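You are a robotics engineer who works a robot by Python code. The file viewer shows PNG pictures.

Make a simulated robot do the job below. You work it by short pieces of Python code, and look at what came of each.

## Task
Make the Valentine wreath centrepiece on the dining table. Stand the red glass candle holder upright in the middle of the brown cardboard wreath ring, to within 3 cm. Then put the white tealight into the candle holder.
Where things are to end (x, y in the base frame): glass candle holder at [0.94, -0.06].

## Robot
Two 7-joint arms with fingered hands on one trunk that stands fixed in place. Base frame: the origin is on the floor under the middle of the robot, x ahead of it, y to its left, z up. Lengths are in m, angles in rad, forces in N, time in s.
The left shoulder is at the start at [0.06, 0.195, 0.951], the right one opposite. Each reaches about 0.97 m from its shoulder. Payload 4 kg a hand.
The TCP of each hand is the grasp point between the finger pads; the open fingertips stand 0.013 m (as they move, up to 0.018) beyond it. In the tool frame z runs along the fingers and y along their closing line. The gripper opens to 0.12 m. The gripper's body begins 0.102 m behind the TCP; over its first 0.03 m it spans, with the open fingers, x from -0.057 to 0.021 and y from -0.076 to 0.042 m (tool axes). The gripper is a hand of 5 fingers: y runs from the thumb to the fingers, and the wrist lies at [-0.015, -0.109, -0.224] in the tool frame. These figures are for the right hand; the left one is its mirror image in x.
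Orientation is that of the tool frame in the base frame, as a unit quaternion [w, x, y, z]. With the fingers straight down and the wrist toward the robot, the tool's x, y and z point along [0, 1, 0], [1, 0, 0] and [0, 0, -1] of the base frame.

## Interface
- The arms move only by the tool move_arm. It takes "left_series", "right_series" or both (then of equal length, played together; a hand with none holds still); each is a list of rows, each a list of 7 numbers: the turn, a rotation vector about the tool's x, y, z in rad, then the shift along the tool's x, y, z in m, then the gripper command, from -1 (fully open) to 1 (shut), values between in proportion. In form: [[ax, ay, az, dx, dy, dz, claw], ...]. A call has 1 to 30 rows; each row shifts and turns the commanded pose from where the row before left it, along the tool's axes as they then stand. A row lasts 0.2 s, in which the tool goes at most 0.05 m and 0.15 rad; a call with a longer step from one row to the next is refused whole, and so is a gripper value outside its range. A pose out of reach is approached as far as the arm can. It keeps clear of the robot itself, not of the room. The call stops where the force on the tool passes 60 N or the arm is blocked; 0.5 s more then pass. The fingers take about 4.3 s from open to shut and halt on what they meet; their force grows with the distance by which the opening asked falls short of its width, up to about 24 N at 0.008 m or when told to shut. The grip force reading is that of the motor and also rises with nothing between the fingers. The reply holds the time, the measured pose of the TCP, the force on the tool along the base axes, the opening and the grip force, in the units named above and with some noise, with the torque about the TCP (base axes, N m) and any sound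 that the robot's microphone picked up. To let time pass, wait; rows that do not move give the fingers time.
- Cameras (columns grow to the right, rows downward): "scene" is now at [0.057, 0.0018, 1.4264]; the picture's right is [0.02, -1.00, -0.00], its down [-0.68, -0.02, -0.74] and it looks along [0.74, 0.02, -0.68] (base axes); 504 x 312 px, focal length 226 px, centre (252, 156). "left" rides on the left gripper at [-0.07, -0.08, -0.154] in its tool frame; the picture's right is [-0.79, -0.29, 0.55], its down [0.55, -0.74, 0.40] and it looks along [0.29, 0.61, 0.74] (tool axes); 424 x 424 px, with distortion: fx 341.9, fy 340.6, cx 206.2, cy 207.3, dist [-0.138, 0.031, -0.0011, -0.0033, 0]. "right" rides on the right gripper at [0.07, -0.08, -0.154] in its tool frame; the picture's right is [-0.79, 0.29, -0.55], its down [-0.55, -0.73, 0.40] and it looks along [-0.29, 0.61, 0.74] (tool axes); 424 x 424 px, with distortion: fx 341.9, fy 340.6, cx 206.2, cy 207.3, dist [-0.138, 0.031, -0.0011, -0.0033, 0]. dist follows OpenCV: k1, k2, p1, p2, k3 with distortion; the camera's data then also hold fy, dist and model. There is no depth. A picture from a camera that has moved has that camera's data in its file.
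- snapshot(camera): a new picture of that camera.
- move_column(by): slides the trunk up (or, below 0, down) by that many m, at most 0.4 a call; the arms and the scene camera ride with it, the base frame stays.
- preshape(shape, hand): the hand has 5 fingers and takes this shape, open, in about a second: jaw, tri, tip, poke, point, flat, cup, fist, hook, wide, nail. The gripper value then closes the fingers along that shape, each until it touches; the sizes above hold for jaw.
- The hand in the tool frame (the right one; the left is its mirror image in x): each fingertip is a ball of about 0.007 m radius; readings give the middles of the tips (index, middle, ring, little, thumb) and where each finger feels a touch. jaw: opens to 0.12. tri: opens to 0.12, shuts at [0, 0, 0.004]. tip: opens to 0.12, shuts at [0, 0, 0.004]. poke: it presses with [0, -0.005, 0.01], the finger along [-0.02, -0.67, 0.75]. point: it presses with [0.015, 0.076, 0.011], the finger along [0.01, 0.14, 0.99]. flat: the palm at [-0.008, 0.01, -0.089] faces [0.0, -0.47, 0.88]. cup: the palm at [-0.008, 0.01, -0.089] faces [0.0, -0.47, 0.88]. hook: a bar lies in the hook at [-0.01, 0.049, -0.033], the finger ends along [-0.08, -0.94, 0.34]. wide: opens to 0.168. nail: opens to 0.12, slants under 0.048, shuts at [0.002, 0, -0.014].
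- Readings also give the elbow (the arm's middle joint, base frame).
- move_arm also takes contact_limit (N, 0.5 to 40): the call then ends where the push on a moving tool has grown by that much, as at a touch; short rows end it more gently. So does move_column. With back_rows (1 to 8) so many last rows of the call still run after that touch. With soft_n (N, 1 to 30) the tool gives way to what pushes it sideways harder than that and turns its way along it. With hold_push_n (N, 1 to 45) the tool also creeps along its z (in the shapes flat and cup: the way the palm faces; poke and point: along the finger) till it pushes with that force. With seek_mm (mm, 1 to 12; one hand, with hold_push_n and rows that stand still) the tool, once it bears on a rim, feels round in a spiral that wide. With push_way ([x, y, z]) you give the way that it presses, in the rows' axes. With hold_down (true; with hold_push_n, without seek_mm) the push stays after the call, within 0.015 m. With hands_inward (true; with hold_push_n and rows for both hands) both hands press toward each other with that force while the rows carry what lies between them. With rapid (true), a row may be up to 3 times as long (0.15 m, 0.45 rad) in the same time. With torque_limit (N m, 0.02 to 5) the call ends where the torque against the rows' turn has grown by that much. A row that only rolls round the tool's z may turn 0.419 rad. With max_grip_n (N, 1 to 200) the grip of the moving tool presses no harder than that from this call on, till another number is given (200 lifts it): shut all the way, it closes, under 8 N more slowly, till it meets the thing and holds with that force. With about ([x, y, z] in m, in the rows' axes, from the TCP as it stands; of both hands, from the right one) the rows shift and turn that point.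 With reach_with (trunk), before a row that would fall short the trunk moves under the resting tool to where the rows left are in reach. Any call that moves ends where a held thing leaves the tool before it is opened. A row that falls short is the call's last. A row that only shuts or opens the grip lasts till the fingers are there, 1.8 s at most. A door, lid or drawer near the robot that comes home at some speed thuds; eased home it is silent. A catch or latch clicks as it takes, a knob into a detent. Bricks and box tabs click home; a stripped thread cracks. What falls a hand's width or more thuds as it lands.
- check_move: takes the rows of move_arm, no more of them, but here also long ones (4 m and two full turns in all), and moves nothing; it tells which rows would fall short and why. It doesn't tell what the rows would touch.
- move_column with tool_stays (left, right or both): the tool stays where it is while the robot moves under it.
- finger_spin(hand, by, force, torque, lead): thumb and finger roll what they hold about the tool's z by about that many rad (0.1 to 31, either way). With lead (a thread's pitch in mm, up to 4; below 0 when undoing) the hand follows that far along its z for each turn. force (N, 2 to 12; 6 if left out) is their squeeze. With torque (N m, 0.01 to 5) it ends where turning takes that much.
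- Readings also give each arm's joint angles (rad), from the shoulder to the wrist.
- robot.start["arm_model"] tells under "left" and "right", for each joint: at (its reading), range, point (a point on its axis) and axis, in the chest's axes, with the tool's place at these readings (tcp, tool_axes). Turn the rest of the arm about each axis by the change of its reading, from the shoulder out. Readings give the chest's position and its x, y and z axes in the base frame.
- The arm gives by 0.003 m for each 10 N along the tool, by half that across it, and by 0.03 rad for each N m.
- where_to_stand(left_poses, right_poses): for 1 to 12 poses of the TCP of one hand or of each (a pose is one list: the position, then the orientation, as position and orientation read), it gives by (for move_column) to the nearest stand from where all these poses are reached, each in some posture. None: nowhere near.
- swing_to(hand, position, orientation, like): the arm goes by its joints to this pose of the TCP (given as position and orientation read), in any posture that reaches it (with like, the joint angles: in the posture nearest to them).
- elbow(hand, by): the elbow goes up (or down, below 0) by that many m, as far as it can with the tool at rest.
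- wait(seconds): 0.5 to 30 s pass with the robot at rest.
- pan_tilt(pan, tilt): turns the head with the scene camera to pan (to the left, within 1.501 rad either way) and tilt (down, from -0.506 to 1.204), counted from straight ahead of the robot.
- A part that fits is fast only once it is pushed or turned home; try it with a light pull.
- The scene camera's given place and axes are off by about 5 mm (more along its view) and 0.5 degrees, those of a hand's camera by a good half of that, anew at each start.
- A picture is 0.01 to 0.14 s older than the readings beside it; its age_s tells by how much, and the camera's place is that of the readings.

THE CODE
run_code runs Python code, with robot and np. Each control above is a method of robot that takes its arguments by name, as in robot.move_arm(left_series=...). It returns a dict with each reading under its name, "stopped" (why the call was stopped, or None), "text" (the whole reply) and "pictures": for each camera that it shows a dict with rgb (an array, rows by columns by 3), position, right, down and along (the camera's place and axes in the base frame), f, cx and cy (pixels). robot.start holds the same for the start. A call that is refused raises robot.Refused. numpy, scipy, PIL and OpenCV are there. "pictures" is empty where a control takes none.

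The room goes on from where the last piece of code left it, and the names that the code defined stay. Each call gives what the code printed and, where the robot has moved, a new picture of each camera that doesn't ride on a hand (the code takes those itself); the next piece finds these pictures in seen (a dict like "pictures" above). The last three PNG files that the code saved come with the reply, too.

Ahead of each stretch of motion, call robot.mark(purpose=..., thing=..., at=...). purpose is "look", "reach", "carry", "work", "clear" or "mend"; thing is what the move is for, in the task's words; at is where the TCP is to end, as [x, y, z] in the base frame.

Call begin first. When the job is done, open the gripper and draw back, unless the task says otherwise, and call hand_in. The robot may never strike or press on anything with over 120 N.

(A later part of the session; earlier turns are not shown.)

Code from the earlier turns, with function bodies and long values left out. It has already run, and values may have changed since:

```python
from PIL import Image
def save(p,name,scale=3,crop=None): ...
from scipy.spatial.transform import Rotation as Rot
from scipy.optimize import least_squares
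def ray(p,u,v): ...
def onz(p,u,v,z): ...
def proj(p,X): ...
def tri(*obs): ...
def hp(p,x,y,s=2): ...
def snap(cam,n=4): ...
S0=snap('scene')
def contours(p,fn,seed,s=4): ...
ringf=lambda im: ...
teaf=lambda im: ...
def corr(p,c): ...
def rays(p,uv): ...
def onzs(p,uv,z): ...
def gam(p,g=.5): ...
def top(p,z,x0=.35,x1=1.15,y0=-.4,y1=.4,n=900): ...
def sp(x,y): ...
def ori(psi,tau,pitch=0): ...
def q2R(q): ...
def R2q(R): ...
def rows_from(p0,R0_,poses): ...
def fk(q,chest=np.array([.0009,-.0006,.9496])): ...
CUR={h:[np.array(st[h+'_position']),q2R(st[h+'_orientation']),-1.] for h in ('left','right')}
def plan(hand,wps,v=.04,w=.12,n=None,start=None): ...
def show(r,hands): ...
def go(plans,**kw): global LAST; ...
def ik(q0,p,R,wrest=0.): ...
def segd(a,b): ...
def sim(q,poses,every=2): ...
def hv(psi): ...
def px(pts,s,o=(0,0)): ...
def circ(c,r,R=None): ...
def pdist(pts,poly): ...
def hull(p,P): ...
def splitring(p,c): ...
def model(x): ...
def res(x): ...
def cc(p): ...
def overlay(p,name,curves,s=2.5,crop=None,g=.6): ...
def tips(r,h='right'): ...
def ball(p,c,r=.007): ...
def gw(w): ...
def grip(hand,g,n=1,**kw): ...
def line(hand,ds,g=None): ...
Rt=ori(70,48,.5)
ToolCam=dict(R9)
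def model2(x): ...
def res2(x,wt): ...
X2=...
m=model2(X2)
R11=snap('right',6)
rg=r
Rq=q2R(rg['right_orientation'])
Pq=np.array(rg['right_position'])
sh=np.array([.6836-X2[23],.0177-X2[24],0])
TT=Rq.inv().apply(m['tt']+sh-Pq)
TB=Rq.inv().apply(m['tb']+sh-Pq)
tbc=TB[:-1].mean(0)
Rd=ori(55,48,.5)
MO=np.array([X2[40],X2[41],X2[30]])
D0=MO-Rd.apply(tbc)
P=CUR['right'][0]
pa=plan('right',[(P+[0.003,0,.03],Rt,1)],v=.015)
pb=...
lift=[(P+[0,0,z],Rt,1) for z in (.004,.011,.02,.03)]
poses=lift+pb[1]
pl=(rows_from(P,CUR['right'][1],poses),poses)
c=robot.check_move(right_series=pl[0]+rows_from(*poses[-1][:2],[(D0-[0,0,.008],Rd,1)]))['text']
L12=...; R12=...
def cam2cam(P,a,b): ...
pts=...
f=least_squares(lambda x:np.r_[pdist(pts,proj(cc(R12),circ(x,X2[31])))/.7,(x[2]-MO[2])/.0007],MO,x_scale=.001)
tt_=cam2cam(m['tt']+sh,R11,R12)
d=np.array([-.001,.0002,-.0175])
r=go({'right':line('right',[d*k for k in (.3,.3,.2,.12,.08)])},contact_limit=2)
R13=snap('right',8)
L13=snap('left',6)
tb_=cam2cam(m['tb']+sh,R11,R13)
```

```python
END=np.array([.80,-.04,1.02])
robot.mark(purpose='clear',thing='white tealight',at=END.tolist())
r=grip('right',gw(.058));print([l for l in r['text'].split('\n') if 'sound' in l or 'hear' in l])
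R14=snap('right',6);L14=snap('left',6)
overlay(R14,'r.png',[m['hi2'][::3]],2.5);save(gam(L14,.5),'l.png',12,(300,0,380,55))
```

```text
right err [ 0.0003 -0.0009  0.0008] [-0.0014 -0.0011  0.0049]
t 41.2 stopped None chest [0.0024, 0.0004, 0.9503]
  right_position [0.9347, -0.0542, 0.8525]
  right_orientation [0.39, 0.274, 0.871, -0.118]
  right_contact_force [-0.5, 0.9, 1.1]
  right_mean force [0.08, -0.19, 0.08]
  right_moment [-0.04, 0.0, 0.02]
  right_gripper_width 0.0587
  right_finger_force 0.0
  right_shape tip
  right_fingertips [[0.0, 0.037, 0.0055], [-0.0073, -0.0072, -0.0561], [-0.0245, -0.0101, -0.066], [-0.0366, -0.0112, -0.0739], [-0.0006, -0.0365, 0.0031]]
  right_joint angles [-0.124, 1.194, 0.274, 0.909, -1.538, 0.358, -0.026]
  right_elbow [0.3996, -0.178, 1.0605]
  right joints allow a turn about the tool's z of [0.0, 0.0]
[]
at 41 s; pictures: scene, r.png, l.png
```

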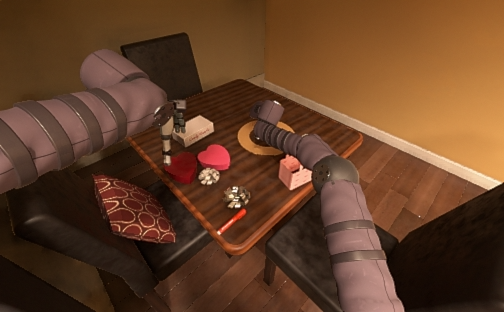

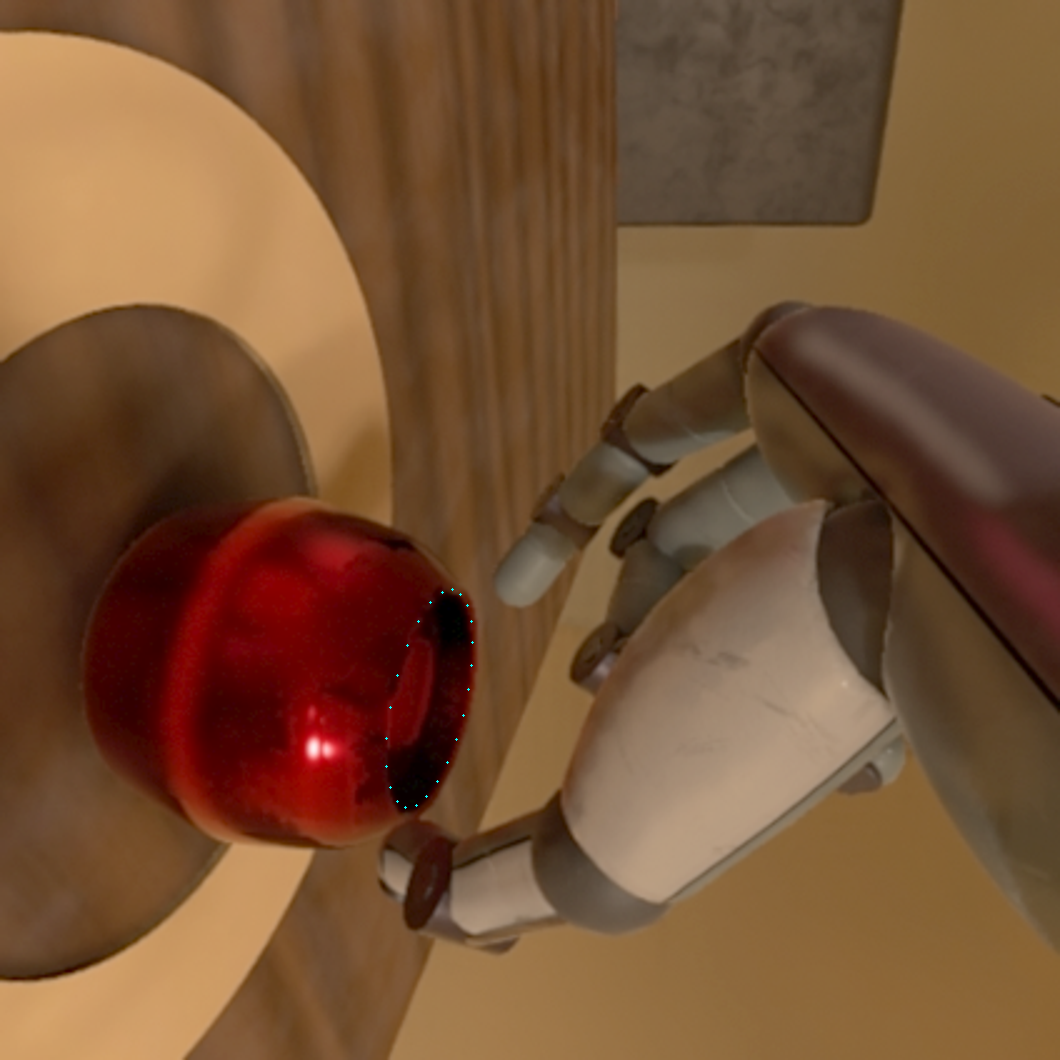

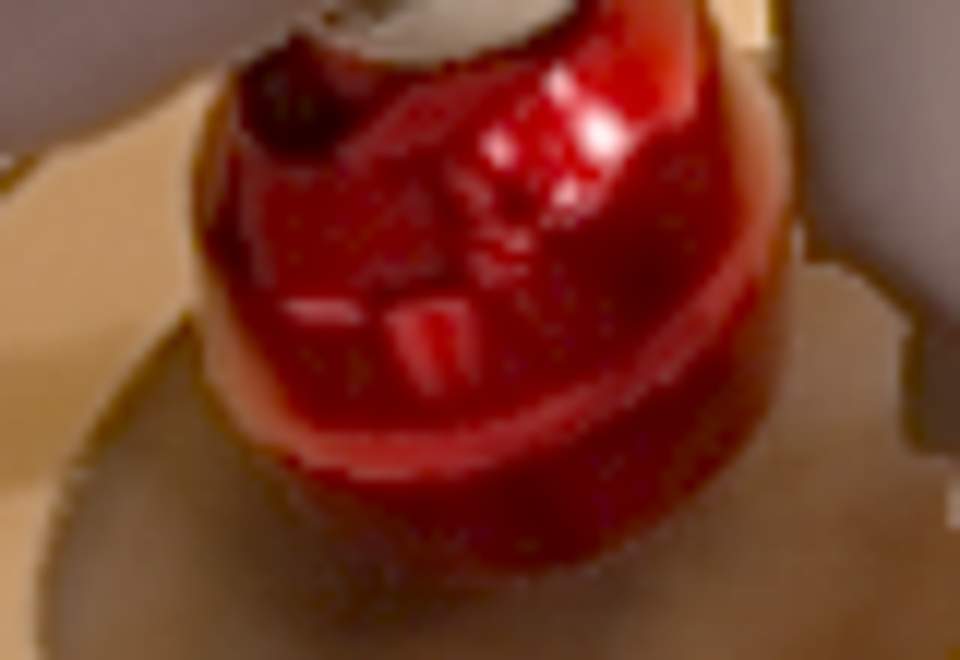

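```python
P=CUR['right'][0];END=np.array([.72,-.06,1.07]);Re=ori(50,5,0)
pl=plan('right',[(P+[-.025,.008,.045],Rd,-.2),(END,Re,-1)],v=.036)
c=robot.check_move(right_series=pl[0])['text'];print(len(pl[0]),c)
if c.startswith('every'):
    robot.mark(purpose='clear',thing='white tealight',at=END.tolist())
    r=go({'right':pl})
    R15=snap('right',8);S15=snap('scene',8)
    u,v=proj(cc(R15),MO)[0].astype(int)
    save(gam(R15,.55),'r.png',10,(u-45,v-35,u+45,v+55))
    a=[np.array(Image.fromarray(p['rgb']).crop((155,100,335,260)).resize((720,640),Image.BICUBIC)) for p in (S0,S15)];Image.fromarray(np.hstack(a)).save('s.png')
    overlay(R15,'l.png',[m['hi2'][::4],m['ri'],m['ro']],2)
```

```text
11 every row is in reach
right fingertips at the last pose, as now bent (base frame): [[0.744, -0.033, 1.065], [0.718, -0.068, 1.127], [0.728, -0.08, 1.138], [0.737, -0.088, 1.147], [0.697, -0.089, 1.066]]
right err [-0.0001  0.0006  0.0007] [-0.004   0.0014  0.0013]
t 43.9 stopped None chest [0.0021, 0.0002, 0.9502]
  right_position [0.7199, -0.0594, 1.0707]
  right_orientation [0.041, 0.341, 0.939, -0.017]
  right_contact_force [-0.2, -0.5, 0.4]
  right_moment [0.02, 0.02, -0.02]
  right_gripper_width 0.12
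  right_finger_force 0.1
  right_shape tip
  right_fingertips [[0.0003, 0.0666, 0.0049], [-0.0073, -0.0072, -0.0561], [-0.0245, -0.0101, -0.066], [-0.0366, -0.0112, -0.0739], [0.0001, -0.0667, 0.0008]]
  right_joint angles [0.016, 0.735, 0.838, 0.972, -0.707, 1.182, -0.309]
  right_elbow [0.316, -0.2572, 1.19]
  right joints allow a turn about the tool's z of [2.094, -0.349]
at 44 s; pictures: scene, r.png, s.png, l.png
```

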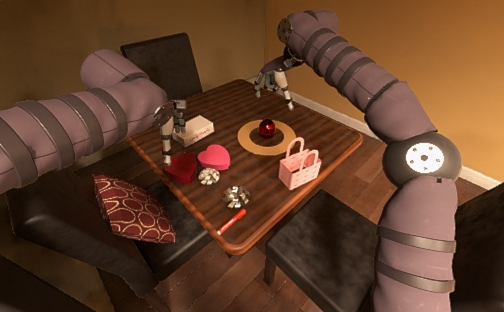

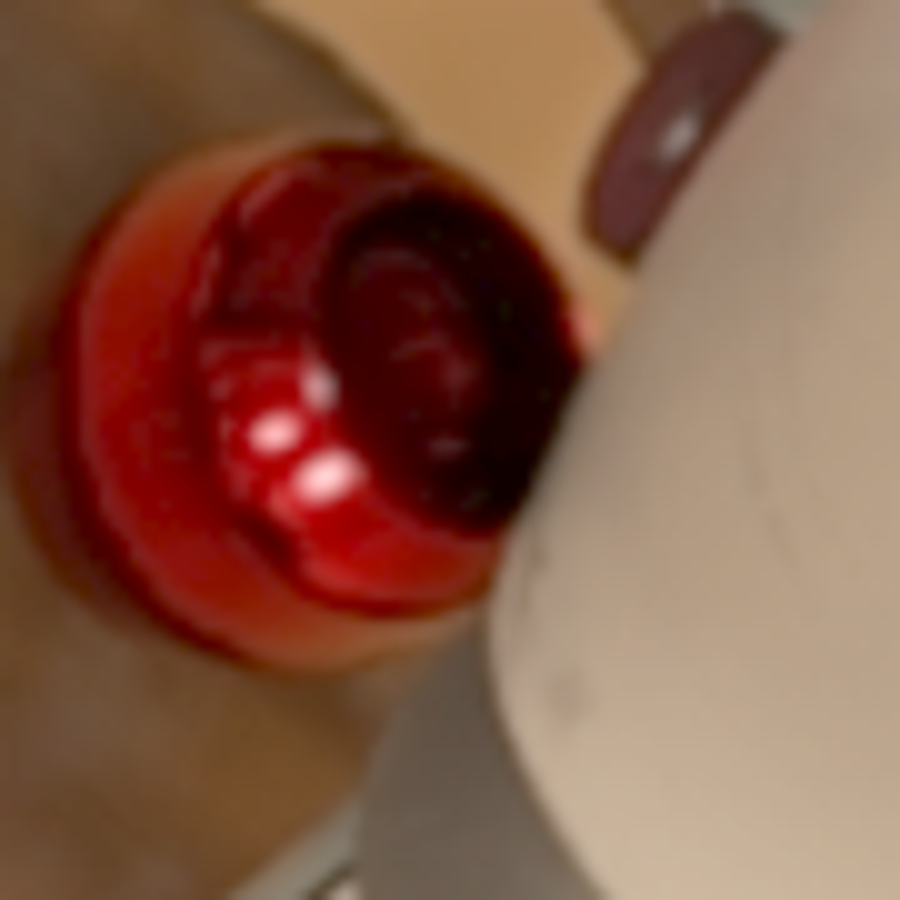

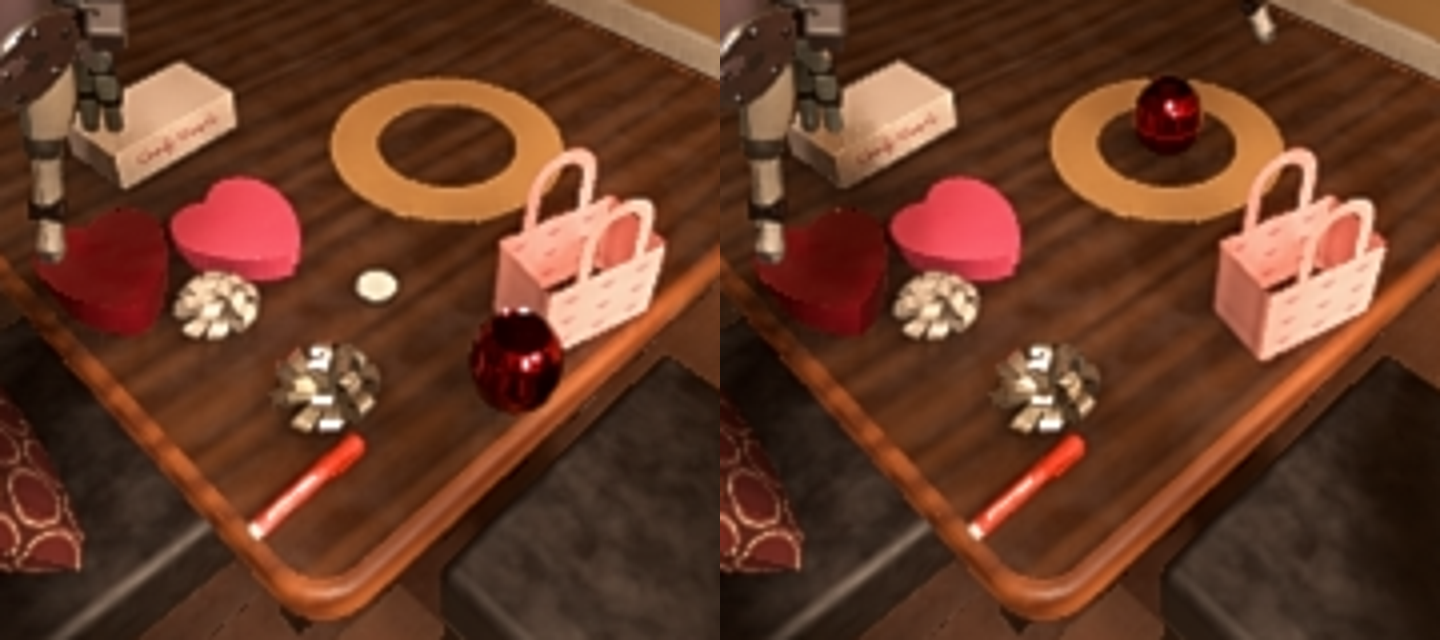

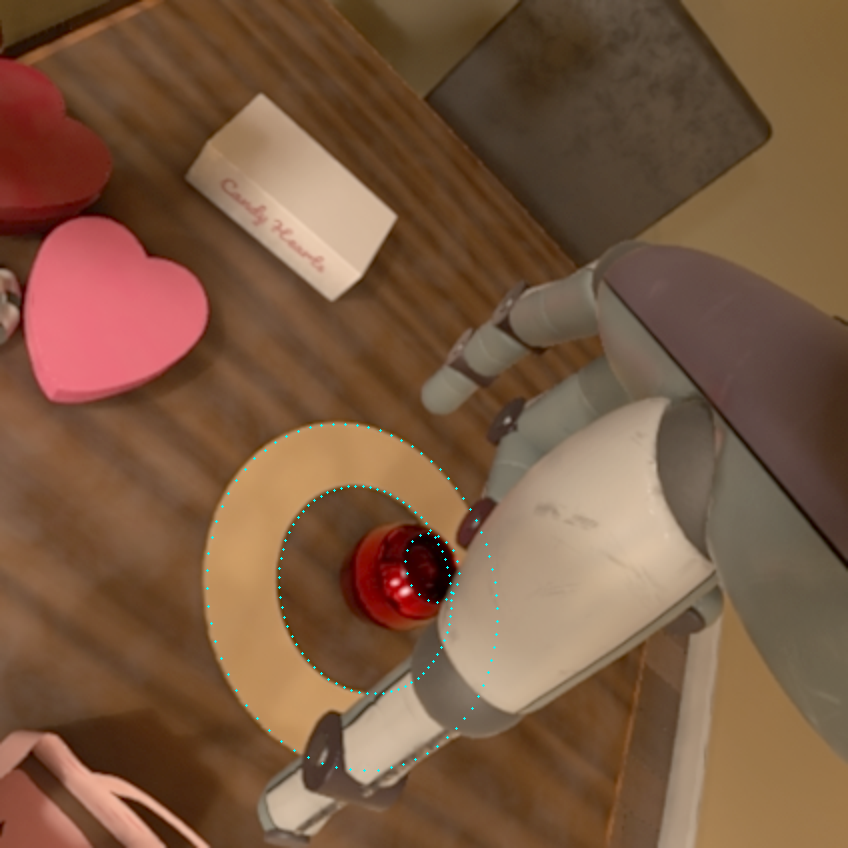

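Request:
hand_in()

```text
Handed in.
```

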